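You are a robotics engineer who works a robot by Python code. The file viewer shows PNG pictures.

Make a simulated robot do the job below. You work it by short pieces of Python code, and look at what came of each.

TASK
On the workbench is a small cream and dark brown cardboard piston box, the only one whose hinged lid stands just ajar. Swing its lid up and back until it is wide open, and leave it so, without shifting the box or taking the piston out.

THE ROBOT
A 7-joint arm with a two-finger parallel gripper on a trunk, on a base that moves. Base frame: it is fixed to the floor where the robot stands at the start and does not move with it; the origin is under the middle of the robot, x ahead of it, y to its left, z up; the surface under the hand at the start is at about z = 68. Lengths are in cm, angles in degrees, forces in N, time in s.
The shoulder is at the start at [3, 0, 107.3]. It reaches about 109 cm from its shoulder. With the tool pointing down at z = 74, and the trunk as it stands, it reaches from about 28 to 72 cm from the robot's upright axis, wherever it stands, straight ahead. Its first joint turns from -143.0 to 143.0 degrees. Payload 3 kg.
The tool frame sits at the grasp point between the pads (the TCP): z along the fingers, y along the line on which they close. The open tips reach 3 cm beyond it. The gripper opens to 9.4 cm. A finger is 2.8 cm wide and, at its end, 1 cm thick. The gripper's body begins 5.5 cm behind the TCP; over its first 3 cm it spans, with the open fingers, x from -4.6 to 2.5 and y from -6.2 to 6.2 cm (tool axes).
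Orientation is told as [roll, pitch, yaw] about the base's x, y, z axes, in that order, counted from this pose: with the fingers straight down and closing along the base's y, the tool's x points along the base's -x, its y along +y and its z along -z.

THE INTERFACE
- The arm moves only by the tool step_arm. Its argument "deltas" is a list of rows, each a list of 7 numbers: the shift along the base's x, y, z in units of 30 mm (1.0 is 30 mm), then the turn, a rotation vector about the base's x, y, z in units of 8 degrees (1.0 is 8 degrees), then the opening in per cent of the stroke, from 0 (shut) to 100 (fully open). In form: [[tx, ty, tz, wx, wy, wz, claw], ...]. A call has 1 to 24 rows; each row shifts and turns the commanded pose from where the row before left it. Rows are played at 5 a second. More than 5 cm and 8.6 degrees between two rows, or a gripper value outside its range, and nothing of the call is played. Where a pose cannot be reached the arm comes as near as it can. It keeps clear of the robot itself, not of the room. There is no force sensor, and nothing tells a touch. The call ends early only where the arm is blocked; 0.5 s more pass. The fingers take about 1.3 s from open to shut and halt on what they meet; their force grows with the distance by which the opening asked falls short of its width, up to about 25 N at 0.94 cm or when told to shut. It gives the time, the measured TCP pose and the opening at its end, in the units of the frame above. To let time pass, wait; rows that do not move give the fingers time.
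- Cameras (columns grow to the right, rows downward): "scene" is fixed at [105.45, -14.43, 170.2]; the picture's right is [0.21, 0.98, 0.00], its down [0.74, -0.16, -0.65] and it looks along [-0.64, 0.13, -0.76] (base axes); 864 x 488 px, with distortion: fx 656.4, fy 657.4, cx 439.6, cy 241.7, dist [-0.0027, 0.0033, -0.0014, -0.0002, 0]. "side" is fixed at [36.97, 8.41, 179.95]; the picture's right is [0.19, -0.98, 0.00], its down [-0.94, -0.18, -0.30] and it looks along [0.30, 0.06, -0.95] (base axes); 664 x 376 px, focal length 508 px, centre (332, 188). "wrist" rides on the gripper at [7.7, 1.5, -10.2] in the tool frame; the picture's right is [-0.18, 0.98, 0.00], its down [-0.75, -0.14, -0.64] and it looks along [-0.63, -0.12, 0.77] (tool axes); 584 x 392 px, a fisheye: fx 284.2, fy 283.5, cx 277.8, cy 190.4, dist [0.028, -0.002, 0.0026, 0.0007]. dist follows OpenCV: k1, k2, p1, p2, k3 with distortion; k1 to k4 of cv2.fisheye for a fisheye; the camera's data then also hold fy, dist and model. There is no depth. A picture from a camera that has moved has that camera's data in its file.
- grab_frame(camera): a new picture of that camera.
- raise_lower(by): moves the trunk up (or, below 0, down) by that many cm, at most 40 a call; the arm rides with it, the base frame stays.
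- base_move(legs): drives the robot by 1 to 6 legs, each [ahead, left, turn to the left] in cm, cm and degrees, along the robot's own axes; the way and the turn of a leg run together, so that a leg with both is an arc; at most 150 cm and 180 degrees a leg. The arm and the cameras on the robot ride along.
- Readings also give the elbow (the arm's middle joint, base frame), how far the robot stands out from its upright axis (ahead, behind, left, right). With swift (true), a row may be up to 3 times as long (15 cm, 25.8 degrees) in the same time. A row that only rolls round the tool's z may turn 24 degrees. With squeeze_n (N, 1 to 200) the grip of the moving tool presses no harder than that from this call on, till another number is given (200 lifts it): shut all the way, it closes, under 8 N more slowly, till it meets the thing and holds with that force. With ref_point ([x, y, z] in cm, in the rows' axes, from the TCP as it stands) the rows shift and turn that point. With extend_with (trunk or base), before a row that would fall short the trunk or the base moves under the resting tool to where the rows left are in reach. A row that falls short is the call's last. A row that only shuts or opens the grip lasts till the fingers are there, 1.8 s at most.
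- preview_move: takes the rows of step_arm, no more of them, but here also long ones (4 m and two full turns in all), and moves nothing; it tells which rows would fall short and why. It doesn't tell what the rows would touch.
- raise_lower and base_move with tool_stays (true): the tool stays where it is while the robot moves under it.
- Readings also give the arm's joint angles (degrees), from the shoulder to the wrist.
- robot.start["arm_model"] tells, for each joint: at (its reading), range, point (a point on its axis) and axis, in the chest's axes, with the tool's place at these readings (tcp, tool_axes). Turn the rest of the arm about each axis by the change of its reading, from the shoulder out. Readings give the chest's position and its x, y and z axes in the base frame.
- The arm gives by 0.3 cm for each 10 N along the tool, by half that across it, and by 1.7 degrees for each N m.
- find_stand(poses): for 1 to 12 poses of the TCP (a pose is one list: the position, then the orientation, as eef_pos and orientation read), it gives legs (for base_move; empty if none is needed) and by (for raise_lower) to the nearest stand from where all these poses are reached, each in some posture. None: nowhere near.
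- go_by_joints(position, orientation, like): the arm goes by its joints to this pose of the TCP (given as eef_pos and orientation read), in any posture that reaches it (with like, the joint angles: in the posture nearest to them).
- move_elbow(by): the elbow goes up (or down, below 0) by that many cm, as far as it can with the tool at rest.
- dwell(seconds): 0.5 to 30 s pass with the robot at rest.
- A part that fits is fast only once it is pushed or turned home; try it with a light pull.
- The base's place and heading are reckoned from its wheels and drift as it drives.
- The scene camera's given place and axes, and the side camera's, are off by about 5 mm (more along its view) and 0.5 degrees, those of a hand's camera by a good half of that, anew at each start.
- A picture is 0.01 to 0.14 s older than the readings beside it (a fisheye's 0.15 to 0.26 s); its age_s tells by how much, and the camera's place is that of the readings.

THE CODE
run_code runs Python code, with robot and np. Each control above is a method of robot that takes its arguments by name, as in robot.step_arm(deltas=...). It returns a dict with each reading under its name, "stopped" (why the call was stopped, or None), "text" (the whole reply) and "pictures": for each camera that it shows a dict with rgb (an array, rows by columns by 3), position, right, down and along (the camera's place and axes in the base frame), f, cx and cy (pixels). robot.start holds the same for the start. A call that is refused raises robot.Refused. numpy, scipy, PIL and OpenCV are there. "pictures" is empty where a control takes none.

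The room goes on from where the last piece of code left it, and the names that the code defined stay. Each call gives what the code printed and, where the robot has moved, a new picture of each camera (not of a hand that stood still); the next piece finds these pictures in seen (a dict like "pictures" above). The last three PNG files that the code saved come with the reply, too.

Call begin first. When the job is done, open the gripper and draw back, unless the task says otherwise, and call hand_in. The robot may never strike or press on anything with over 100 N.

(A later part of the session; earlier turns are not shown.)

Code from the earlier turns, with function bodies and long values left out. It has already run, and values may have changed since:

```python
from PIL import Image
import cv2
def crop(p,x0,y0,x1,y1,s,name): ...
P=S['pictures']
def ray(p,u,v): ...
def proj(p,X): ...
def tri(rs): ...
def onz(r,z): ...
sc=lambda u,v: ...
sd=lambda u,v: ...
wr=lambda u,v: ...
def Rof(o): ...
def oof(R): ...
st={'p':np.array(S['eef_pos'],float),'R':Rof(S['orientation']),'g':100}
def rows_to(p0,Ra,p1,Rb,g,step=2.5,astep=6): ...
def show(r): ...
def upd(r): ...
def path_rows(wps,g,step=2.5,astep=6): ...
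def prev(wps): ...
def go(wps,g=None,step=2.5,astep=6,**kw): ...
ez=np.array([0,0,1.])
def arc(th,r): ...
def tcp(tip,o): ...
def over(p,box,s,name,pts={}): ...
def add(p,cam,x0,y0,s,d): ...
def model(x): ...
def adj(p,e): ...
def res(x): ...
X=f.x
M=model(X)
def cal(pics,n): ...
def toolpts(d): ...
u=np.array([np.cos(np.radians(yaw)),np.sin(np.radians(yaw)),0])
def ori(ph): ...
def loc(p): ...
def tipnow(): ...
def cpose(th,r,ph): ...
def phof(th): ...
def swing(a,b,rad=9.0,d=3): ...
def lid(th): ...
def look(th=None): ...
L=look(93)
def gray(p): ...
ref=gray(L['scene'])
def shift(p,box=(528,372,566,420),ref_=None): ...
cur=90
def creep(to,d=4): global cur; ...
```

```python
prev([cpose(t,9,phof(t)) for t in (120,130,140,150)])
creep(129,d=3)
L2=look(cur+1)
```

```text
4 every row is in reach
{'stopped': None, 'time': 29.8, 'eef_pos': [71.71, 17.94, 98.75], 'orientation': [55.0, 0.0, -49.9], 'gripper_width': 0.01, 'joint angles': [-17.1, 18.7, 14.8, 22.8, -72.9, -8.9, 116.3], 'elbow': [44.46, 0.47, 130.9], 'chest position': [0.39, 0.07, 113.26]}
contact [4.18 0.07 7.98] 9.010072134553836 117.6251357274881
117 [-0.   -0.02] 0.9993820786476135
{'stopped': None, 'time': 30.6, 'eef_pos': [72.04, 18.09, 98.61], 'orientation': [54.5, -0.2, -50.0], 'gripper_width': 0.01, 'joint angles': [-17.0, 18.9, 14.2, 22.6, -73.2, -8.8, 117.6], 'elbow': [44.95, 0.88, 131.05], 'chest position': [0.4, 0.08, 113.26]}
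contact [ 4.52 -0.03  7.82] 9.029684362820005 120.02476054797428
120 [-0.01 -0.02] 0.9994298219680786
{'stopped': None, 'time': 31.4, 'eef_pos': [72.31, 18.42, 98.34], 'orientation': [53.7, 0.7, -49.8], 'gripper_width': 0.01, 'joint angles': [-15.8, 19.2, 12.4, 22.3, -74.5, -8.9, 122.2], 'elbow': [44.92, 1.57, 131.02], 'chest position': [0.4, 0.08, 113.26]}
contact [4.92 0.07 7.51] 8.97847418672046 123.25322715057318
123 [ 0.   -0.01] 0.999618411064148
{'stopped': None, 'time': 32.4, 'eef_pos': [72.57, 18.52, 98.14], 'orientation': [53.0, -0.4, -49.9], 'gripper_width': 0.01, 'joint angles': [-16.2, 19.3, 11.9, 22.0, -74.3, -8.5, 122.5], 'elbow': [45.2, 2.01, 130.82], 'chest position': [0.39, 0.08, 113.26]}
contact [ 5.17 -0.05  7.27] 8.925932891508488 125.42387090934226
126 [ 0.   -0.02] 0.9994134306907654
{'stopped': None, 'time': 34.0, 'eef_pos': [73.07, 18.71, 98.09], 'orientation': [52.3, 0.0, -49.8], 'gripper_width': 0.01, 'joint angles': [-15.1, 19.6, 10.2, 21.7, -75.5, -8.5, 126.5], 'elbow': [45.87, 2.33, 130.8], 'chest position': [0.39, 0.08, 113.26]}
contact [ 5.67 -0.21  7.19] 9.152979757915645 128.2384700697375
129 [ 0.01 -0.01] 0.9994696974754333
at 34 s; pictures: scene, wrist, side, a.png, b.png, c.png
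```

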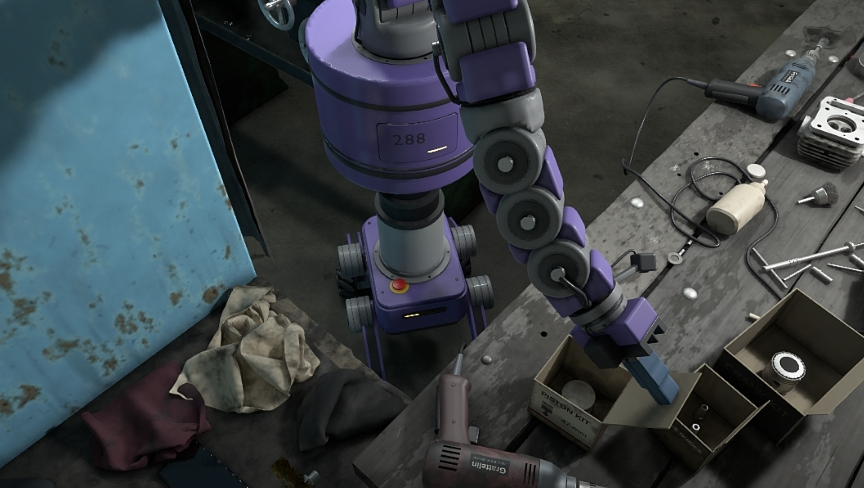

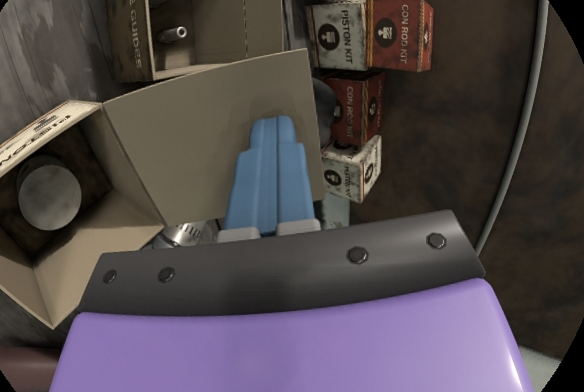

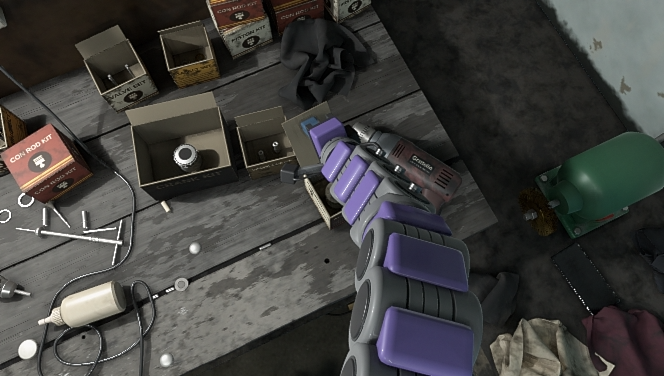

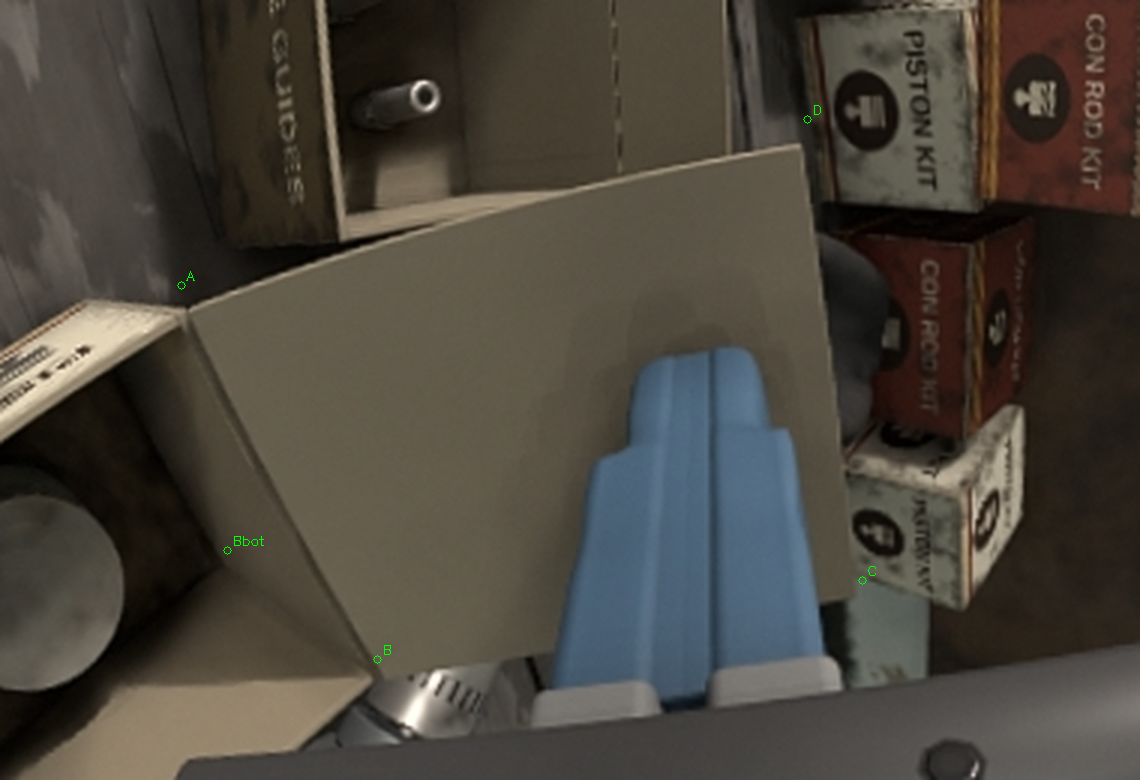

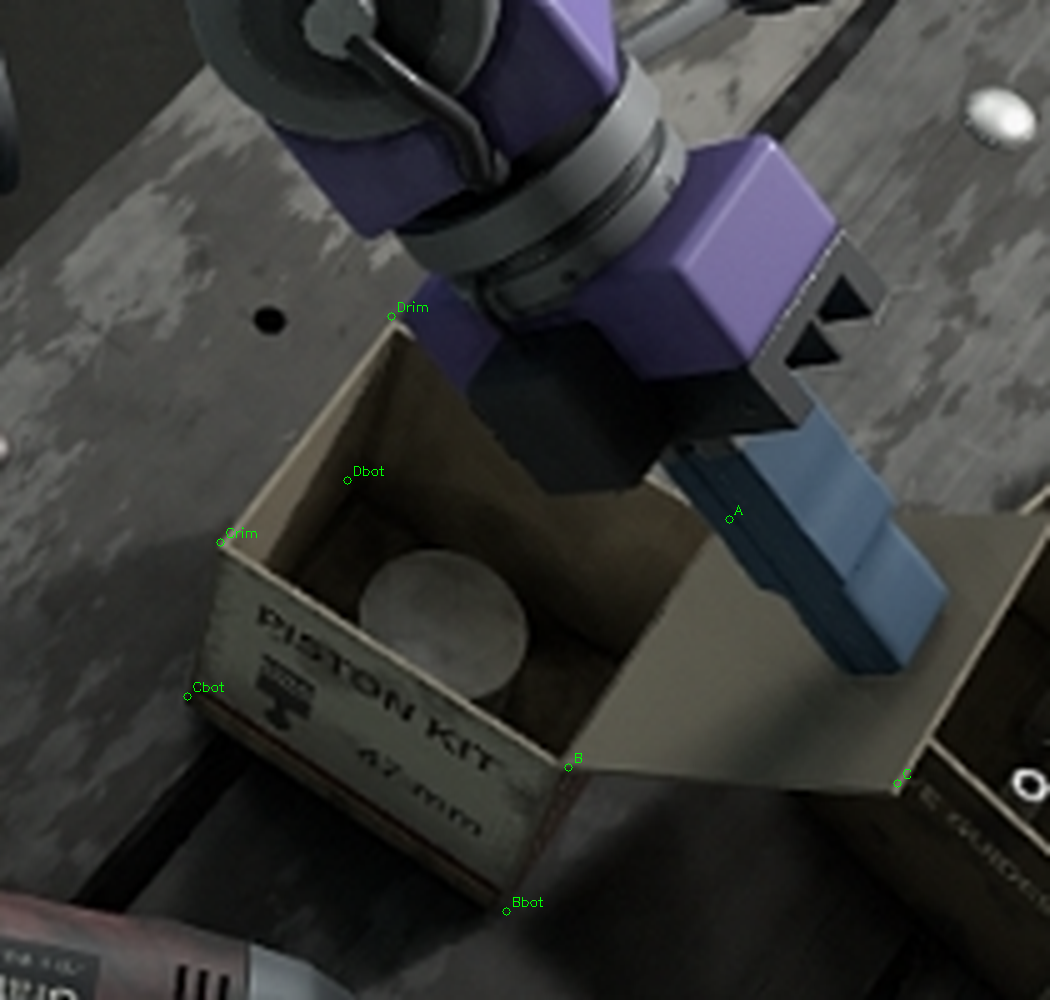

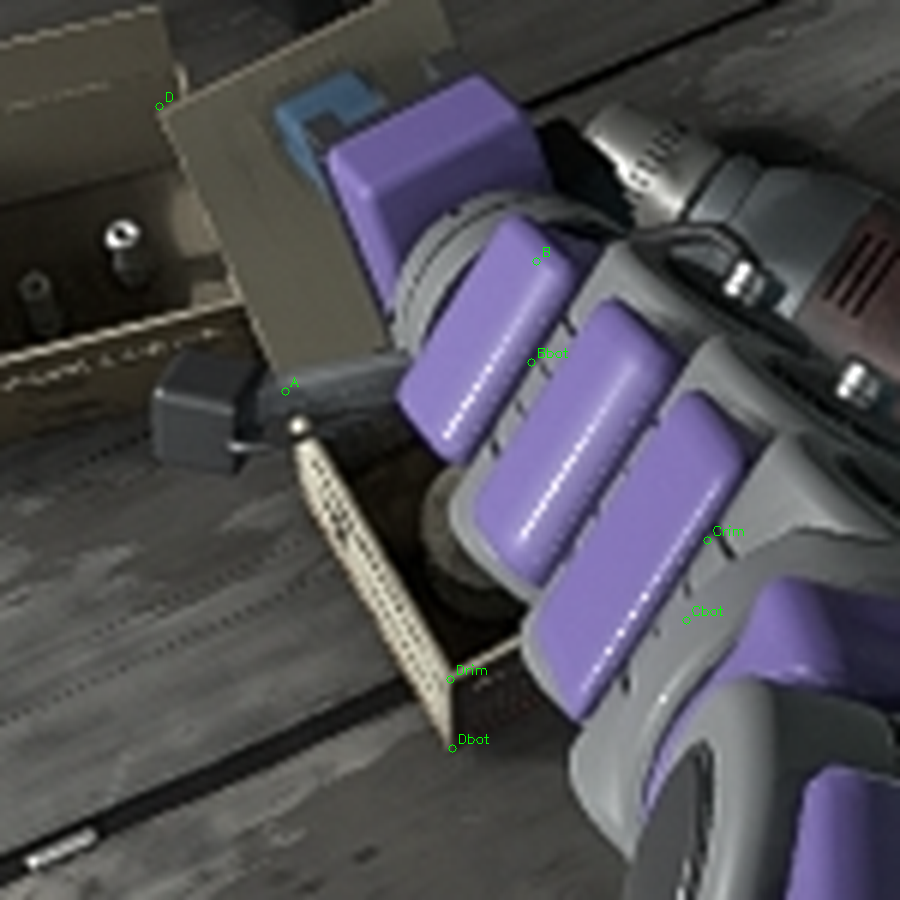

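```python
r=go([(st['p']-3*st['R'][:,2],oof(st['R']))],g=0,step=0.6)
robot.dwell(seconds=3)
def look(th=None):
    pics={n:robot.grab_frame(camera=n)['pictures'][n] for n in ['scene','side','wrist']}
    pts={k:M[k] for k in ['A','B','Crim','Drim','Dbot','Cbot','Bbot']}
    if th is not None: pts.update({k:lid(th)[k] for k in 'CD'})
    over(cal(pics,'scene'),(510,290,740,480),5,'b.png',pts)
    over(cal(pics,'side'),(235,85,385,245),6,'c.png',pts)
    return pics
L3=look(130)
print(shift(L3['scene']))
```

```text
{'stopped': None, 'time': 35.2, 'eef_pos': [71.07, 17.12, 100.05], 'orientation': [52.3, -0.1, -49.8], 'gripper_width': 0.01, 'joint angles': [-13.8, 18.0, 11.6, 23.3, -75.1, -8.3, 122.0], 'elbow': [44.3, 0.38, 132.99], 'chest position': [0.36, 0.06, 113.26]}
(array([ 0.  , -0.02]), 0.9995945692062378)
at 38 s; pictures: scene, wrist, side, b.png, c.png
```

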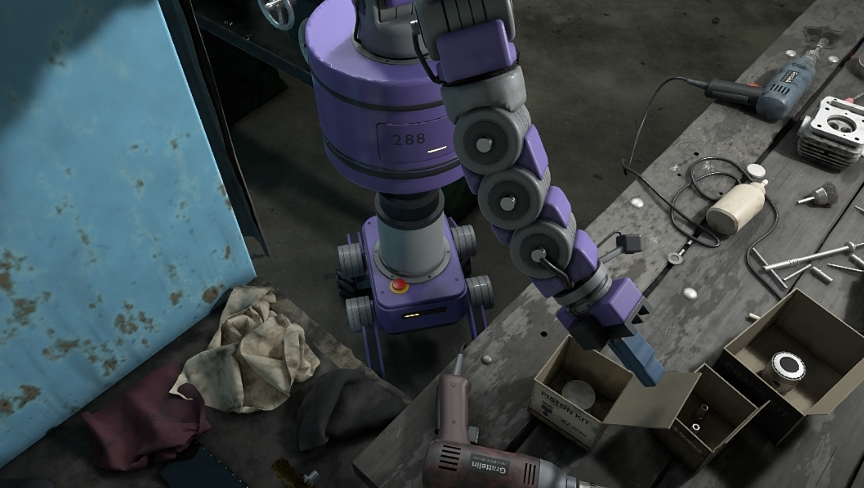

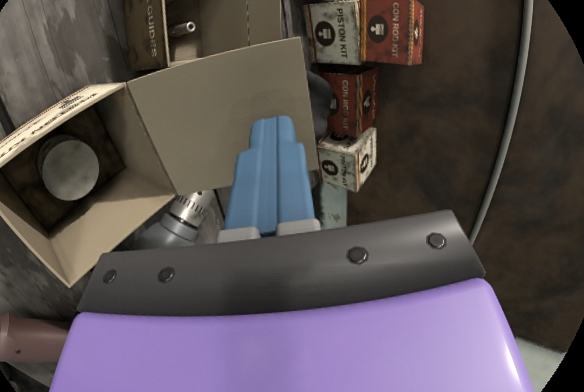

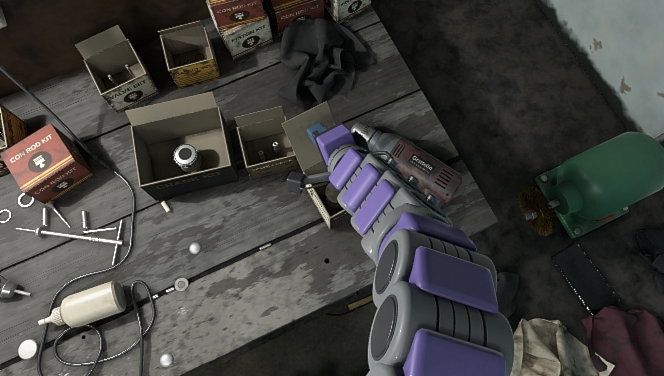

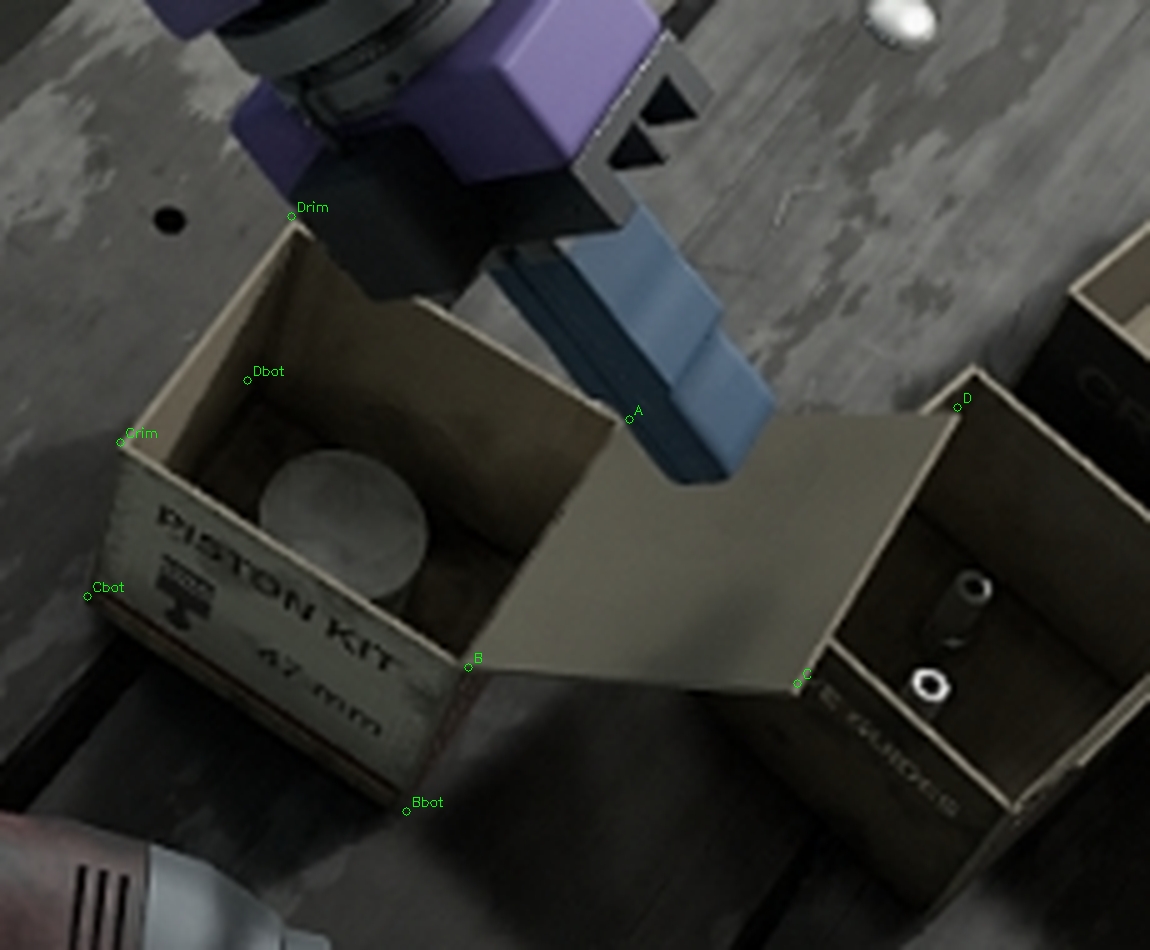

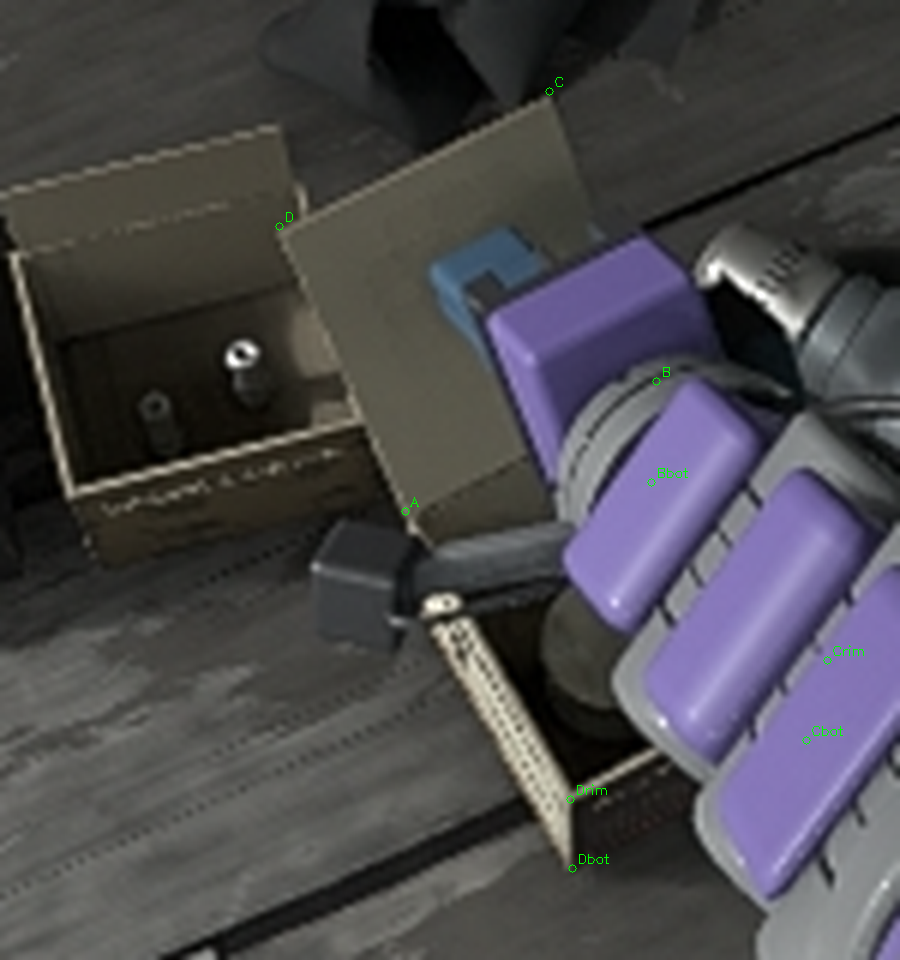

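```python
r=go([cpose(127,9,38)],g=0,step=0.5)
cur=127
def phof(th): return float(np.interp(th,[0,45,90,130,150],[20,20,28,38,41]))
while cur<146:
    swing(cur,cur+2.5,d=1.25); cur+=2.5
    s,q=shift(robot.grab_frame(camera='scene')['pictures']['scene']); print(cur,s,q)
    if np.linalg.norm(s)>0.25: print('box moves'); break
L4=look(cur+2)
```

```text
{'stopped': None, 'time': 40.2, 'eef_pos': [72.8, 18.9, 97.98], 'orientation': [52.2, 0.1, -49.7], 'gripper_width': 0.01, 'joint angles': [-14.7, 19.6, 9.7, 21.7, -74.8, -8.6, 126.4], 'elbow': [45.51, 2.88, 130.82], 'chest position': [0.39, 0.09, 113.26]}
{'stopped': None, 'time': 40.8, 'eef_pos': [73.01, 19.04, 97.94], 'orientation': [51.9, 0.0, -50.3], 'gripper_width': 0.01, 'joint angles': [-14.9, 19.6, 9.8, 21.7, -74.5, -8.4, 126.6], 'elbow': [45.86, 2.83, 130.88], 'chest position': [0.41, 0.1, 113.26]}
contact [5.82 0.06 7.02] 9.121116127107287 129.68301761345285
129.5 [ 0.01 -0.01] 0.9993730783462524
{'stopped': None, 'time': 41.6, 'eef_pos': [73.16, 18.96, 97.46], 'orientation': [51.9, 0.1, -49.8], 'gripper_width': 0.01, 'joint angles': [-14.3, 19.9, 9.1, 21.4, -75.2, -8.6, 127.9], 'elbow': [45.74, 3.06, 130.56], 'chest position': [0.42, 0.09, 113.26]}
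contact [ 5.89 -0.08  6.54] 8.799207021980177 131.9958560667128
132.0 [ 0.01 -0.01] 0.9993533492088318
{'stopped': None, 'time': 42.6, 'eef_pos': [73.53, 19.34, 97.48], 'orientation': [51.1, -0.3, -49.6], 'gripper_width': 0.01, 'joint angles': [-13.9, 20.0, 8.0, 21.2, -75.9, -8.4, 130.2], 'elbow': [46.11, 3.51, 130.31], 'chest position': [0.41, 0.09, 113.26]}
contact [ 6.4  -0.02  6.52] 9.13601874343623 134.46259773369147
134.5 [ 0.02 -0.01] 0.9993621706962585
{'stopped': None, 'time': 43.4, 'eef_pos': [73.64, 19.48, 97.02], 'orientation': [50.8, 0.1, -49.9], 'gripper_width': 0.01, 'joint angles': [-13.6, 20.3, 7.4, 20.9, -76.2, -8.3, 132.1], 'elbow': [46.5, 3.67, 130.2], 'chest position': [0.41, 0.09, 113.26]}
contact [6.57 0.01 6.05] 8.926606780923708 137.3683171787528
137.0 [ 0.01 -0.02] 0.9994191527366638
{'stopped': None, 'time': 44.1, 'eef_pos': [73.84, 19.5, 96.92], 'orientation': [50.7, 0.0, -49.9], 'gripper_width': 0.01, 'joint angles': [-13.6, 20.5, 7.2, 20.7, -76.2, -8.4, 132.4], 'elbow': [46.73, 4.35, 130.02], 'chest position': [0.41, 0.1, 113.26]}
contact [ 6.73 -0.11  5.94] 8.978000433058204 138.56834339043237
139.5 [ 0.01 -0.02] 0.9994678497314453
{'stopped': None, 'time': 44.9, 'eef_pos': [74.15, 19.87, 96.51], 'orientation': [50.0, 0.0, -49.9], 'gripper_width': 0.01, 'joint angles': [-12.6, 20.7, 5.8, 20.4, -77.5, -8.2, 135.9], 'elbow': [46.98, 4.41, 129.93], 'chest position': [0.42, 0.1, 113.26]}
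contact [ 7.19 -0.03  5.5 ] 9.052322489393964 142.6086816641798
142.0 [ 0.01 -0.01] 0.9994628429412842
{'stopped': None, 'time': 45.5, 'eef_pos': [74.24, 20.07, 96.19], 'orientation': [50.0, 0.1, -49.9], 'gripper_width': 0.01, 'joint angles': [-12.9, 20.9, 5.8, 20.3, -77.2, -8.2, 135.7], 'elbow': [46.82, 4.48, 129.74], 'chest position': [0.37, 0.14, 113.25]}
contact [7.39 0.07 5.18] 9.022887733236498 144.98636844677645
144.5 [ 0.03 -0.02] 0.9968158006668091
{'stopped': None, 'time': 46.3, 'eef_pos': [74.25, 20.1, 96.05], 'orientation': [49.5, -0.2, -49.9], 'gripper_width': 0.01, 'joint angles': [-12.6, 21.0, 5.4, 20.1, -77.5, -8.1, 136.4], 'elbow': [47.03, 5.04, 129.48], 'chest position': [0.35, 0.13, 113.25]}
contact [7.41 0.08 5.01] 8.943229134696553 145.90735879668188
147.0 [0.51 0.16] 0.9830609560012817
box moves
at 46 s; pictures: scene, wrist, side, b.png, c.png
```

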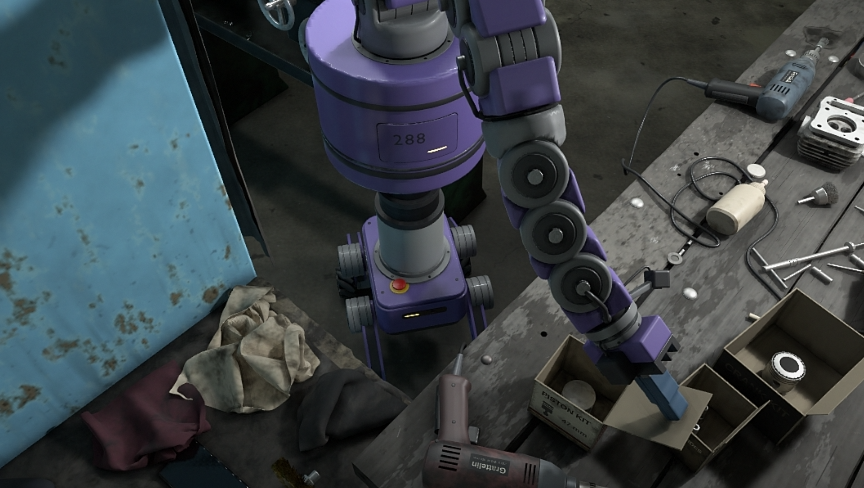

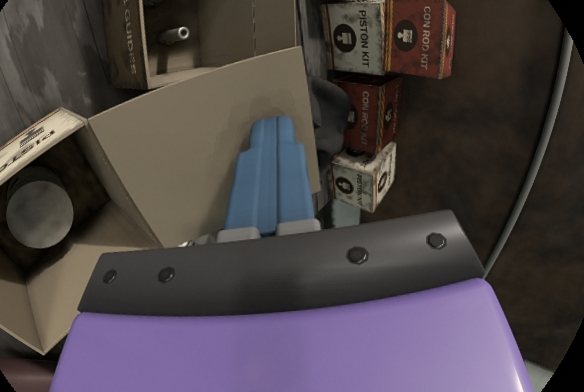

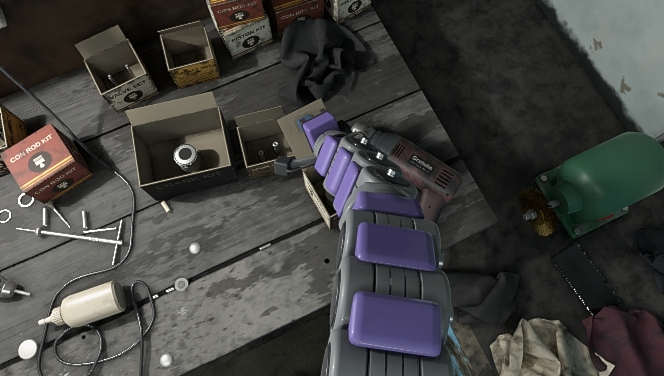

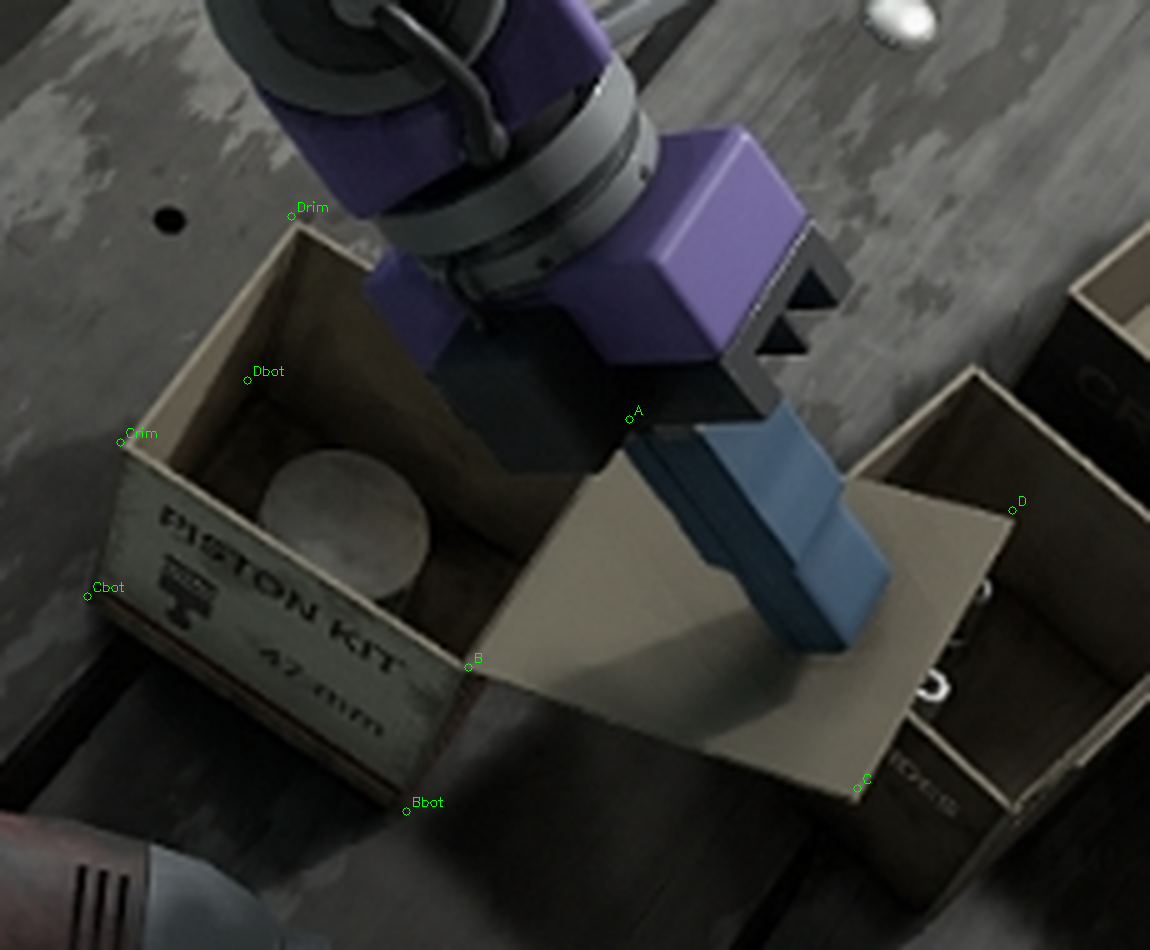

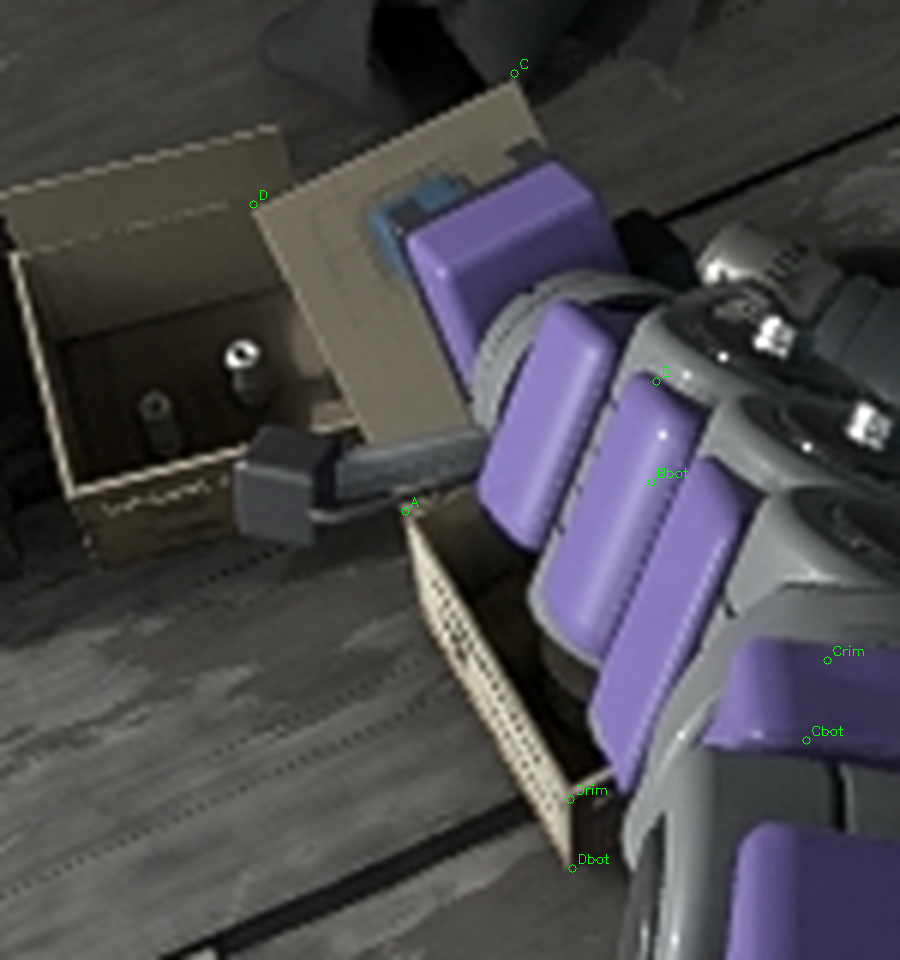

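```python
o=oof(st['R']); n=-0.5*u+0.866*ez
r=go([(st['p']+1.0*n,o)],g=0,step=0.2)
print(shift(robot.grab_frame(camera='scene')['pictures']['scene']))
r=go([(st['p']+7*n,o)],g=0,step=1)
r=go([(st['p']-18*u+5*ez,o)],g=0,step=2)
r=go([(st['p']-4*u,o)],g=100,step=0.6)
robot.dwell(seconds=5)
L5=look(149)
print(shift(L5['scene']))
print('bottom patch vs start',shift(L5['scene'],(530,400,580,440),gray(P['scene'])))
d=np.abs(gray(L5['scene'])-gray(P['scene'])); d2=np.abs(gray(L5['side'])-gray(P['side']))
im=np.zeros((488+376,864),np.uint8); im[:488]=np.clip(d*4,0,255); im[488:,:664]=np.clip(d2*4,0,255); Image.fromarray(im).save('d.png')
```

```text
{'stopped': None, 'time': 47.6, 'eef_pos': [73.96, 19.86, 96.81], 'orientation': [49.5, -0.2, -49.9], 'gripper_width': 0.01, 'joint angles': [-12.4, 20.4, 5.4, 20.5, -77.5, -8.0, 136.1], 'elbow': [46.6, 4.61, 130.3], 'chest position': [0.35, 0.13, 113.25]}
(array([ 0.28, -0.09]), 0.9943710565567017)
{'stopped': None, 'time': 49.5, 'eef_pos': [71.37, 17.51, 102.85], 'orientation': [49.5, -0.2, -50.0], 'gripper_width': 0.01, 'joint angles': [-8.3, 16.9, 3.9, 23.0, -80.3, -8.1, 138.8], 'elbow': [43.55, 2.68, 136.17], 'chest position': [0.34, 0.1, 113.25]}
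{'stopped': None, 'time': 52.4, 'eef_pos': [57.51, 6.12, 107.89], 'orientation': [49.3, 0.1, -49.6], 'gripper_width': 0.01, 'joint angles': [7.6, 10.0, 8.4, 31.9, -77.0, -9.2, 112.1], 'elbow': [33.63, -9.72, 143.47], 'chest position': [0.2, 0.05, 114.08]}
{'stopped': None, 'time': 54.2, 'eef_pos': [54.43, 3.35, 107.92], 'orientation': [49.4, -0.2, -49.6], 'gripper_width': 9.39, 'joint angles': [13.7, 9.4, 7.4, 33.6, -75.0, -10.4, 105.4], 'elbow': [31.85, -11.51, 144.26], 'chest position': [0.22, -0.0, 114.82]}
(array([ 0.26, -0.09]), 0.9946151971817017)
bottom patch vs start (array([-0.21,  0.39]), 0.9476362466812134)
at 59 s; pictures: scene, wrist, side, b.png, c.png, d.png
```

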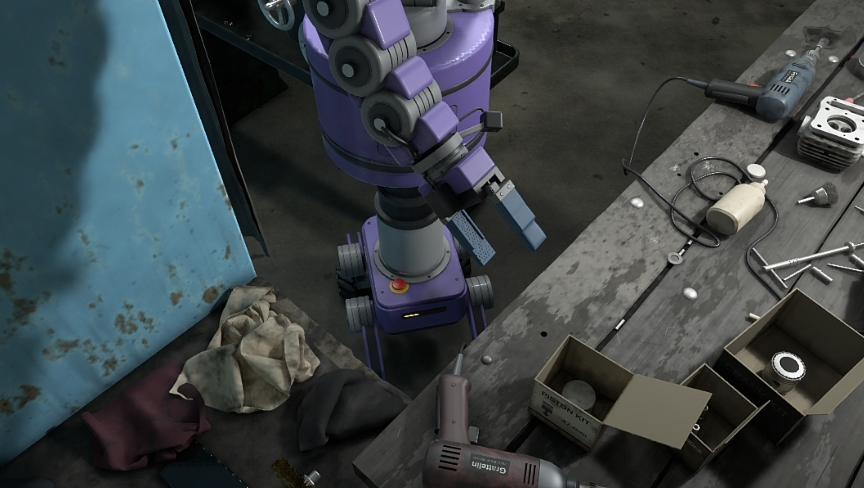

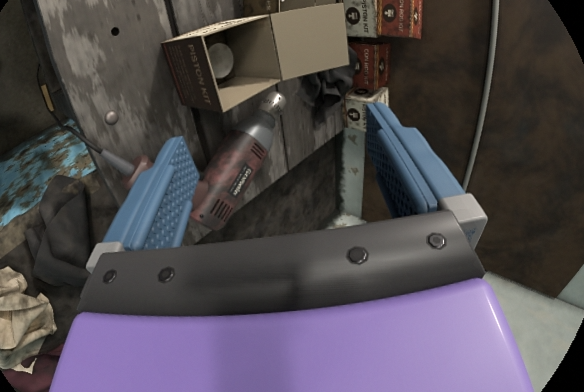

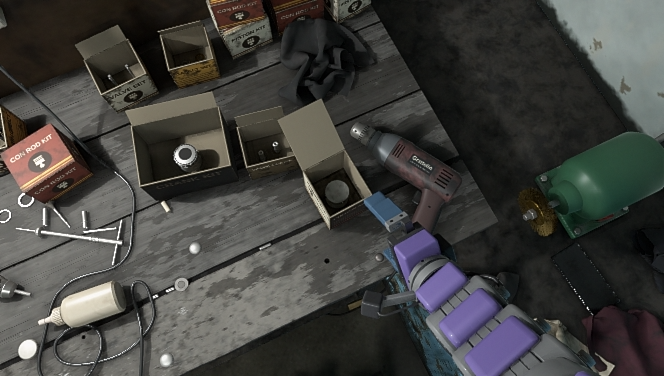

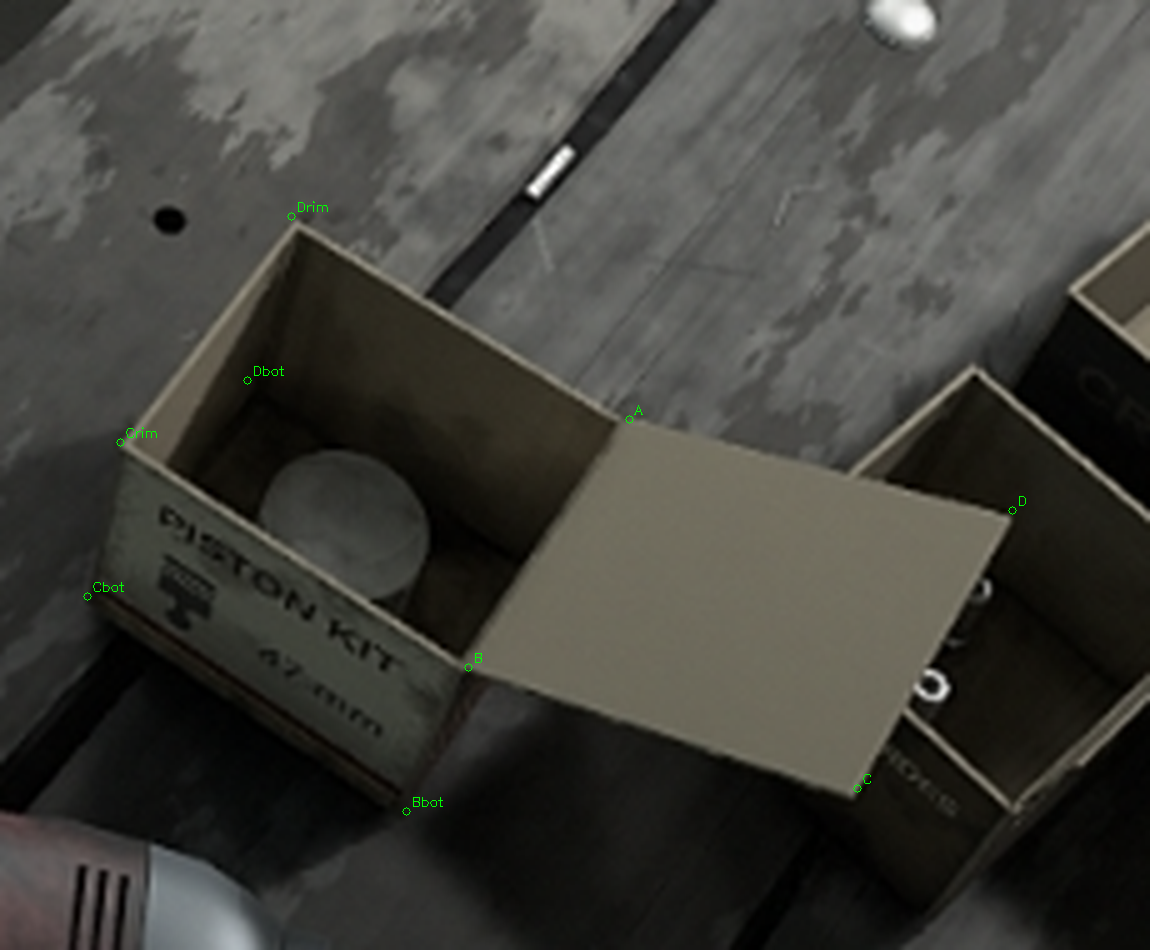

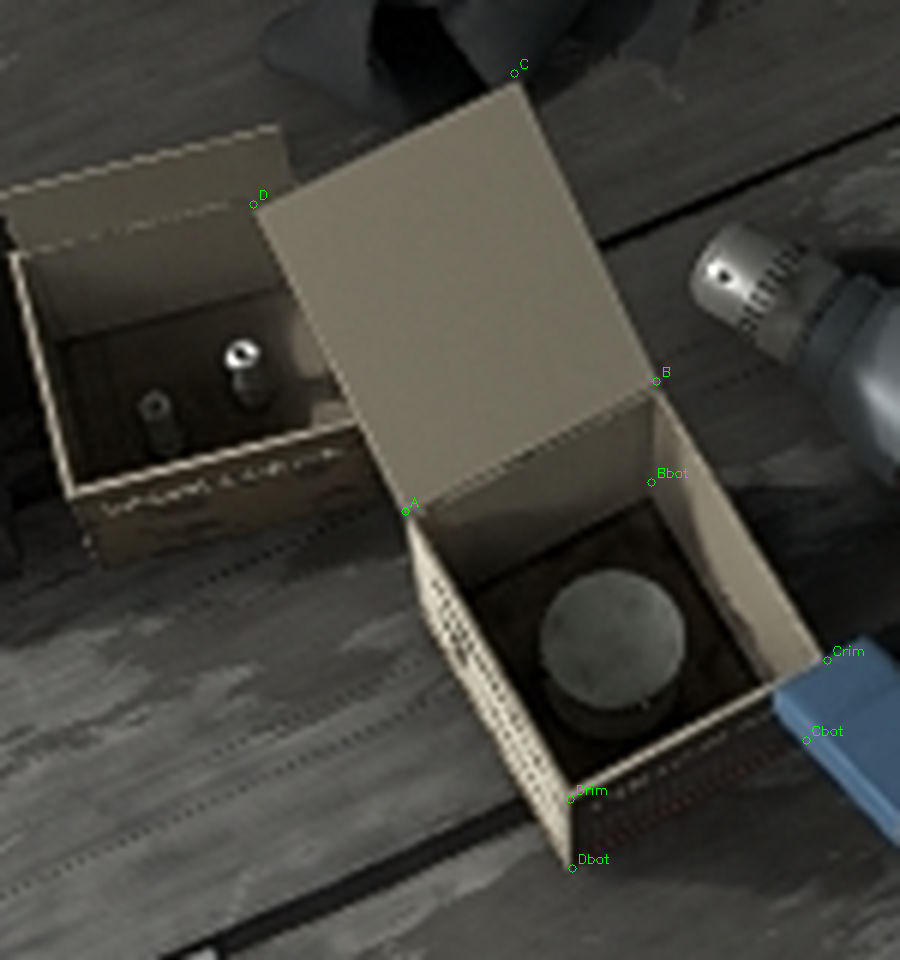

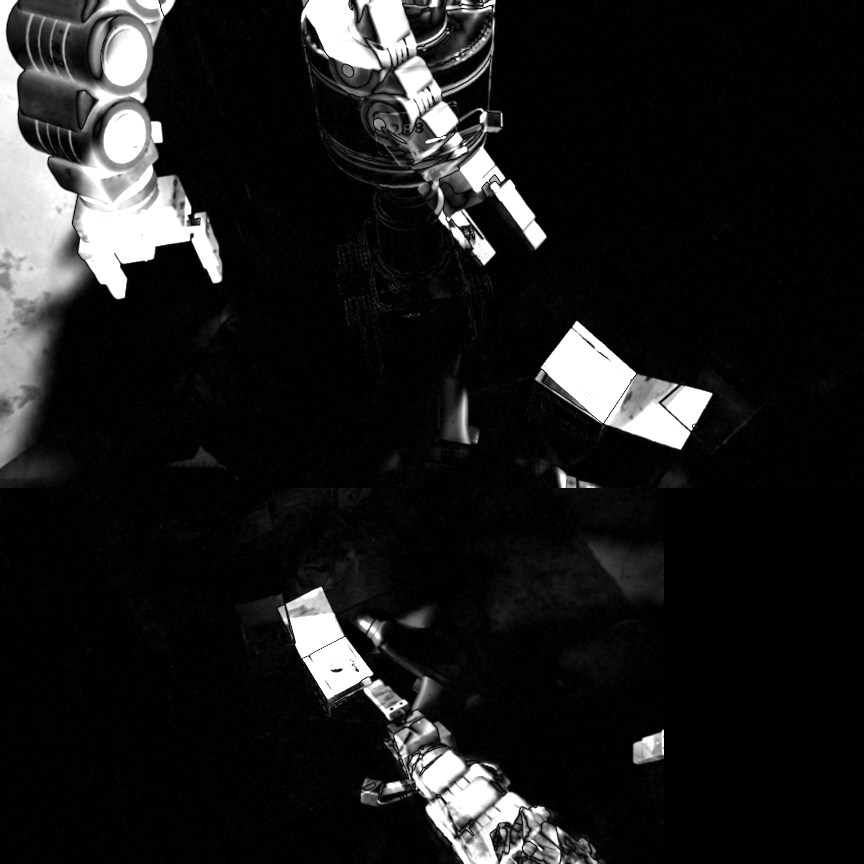

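Request:
hand_in()

```text
Handed in.
```

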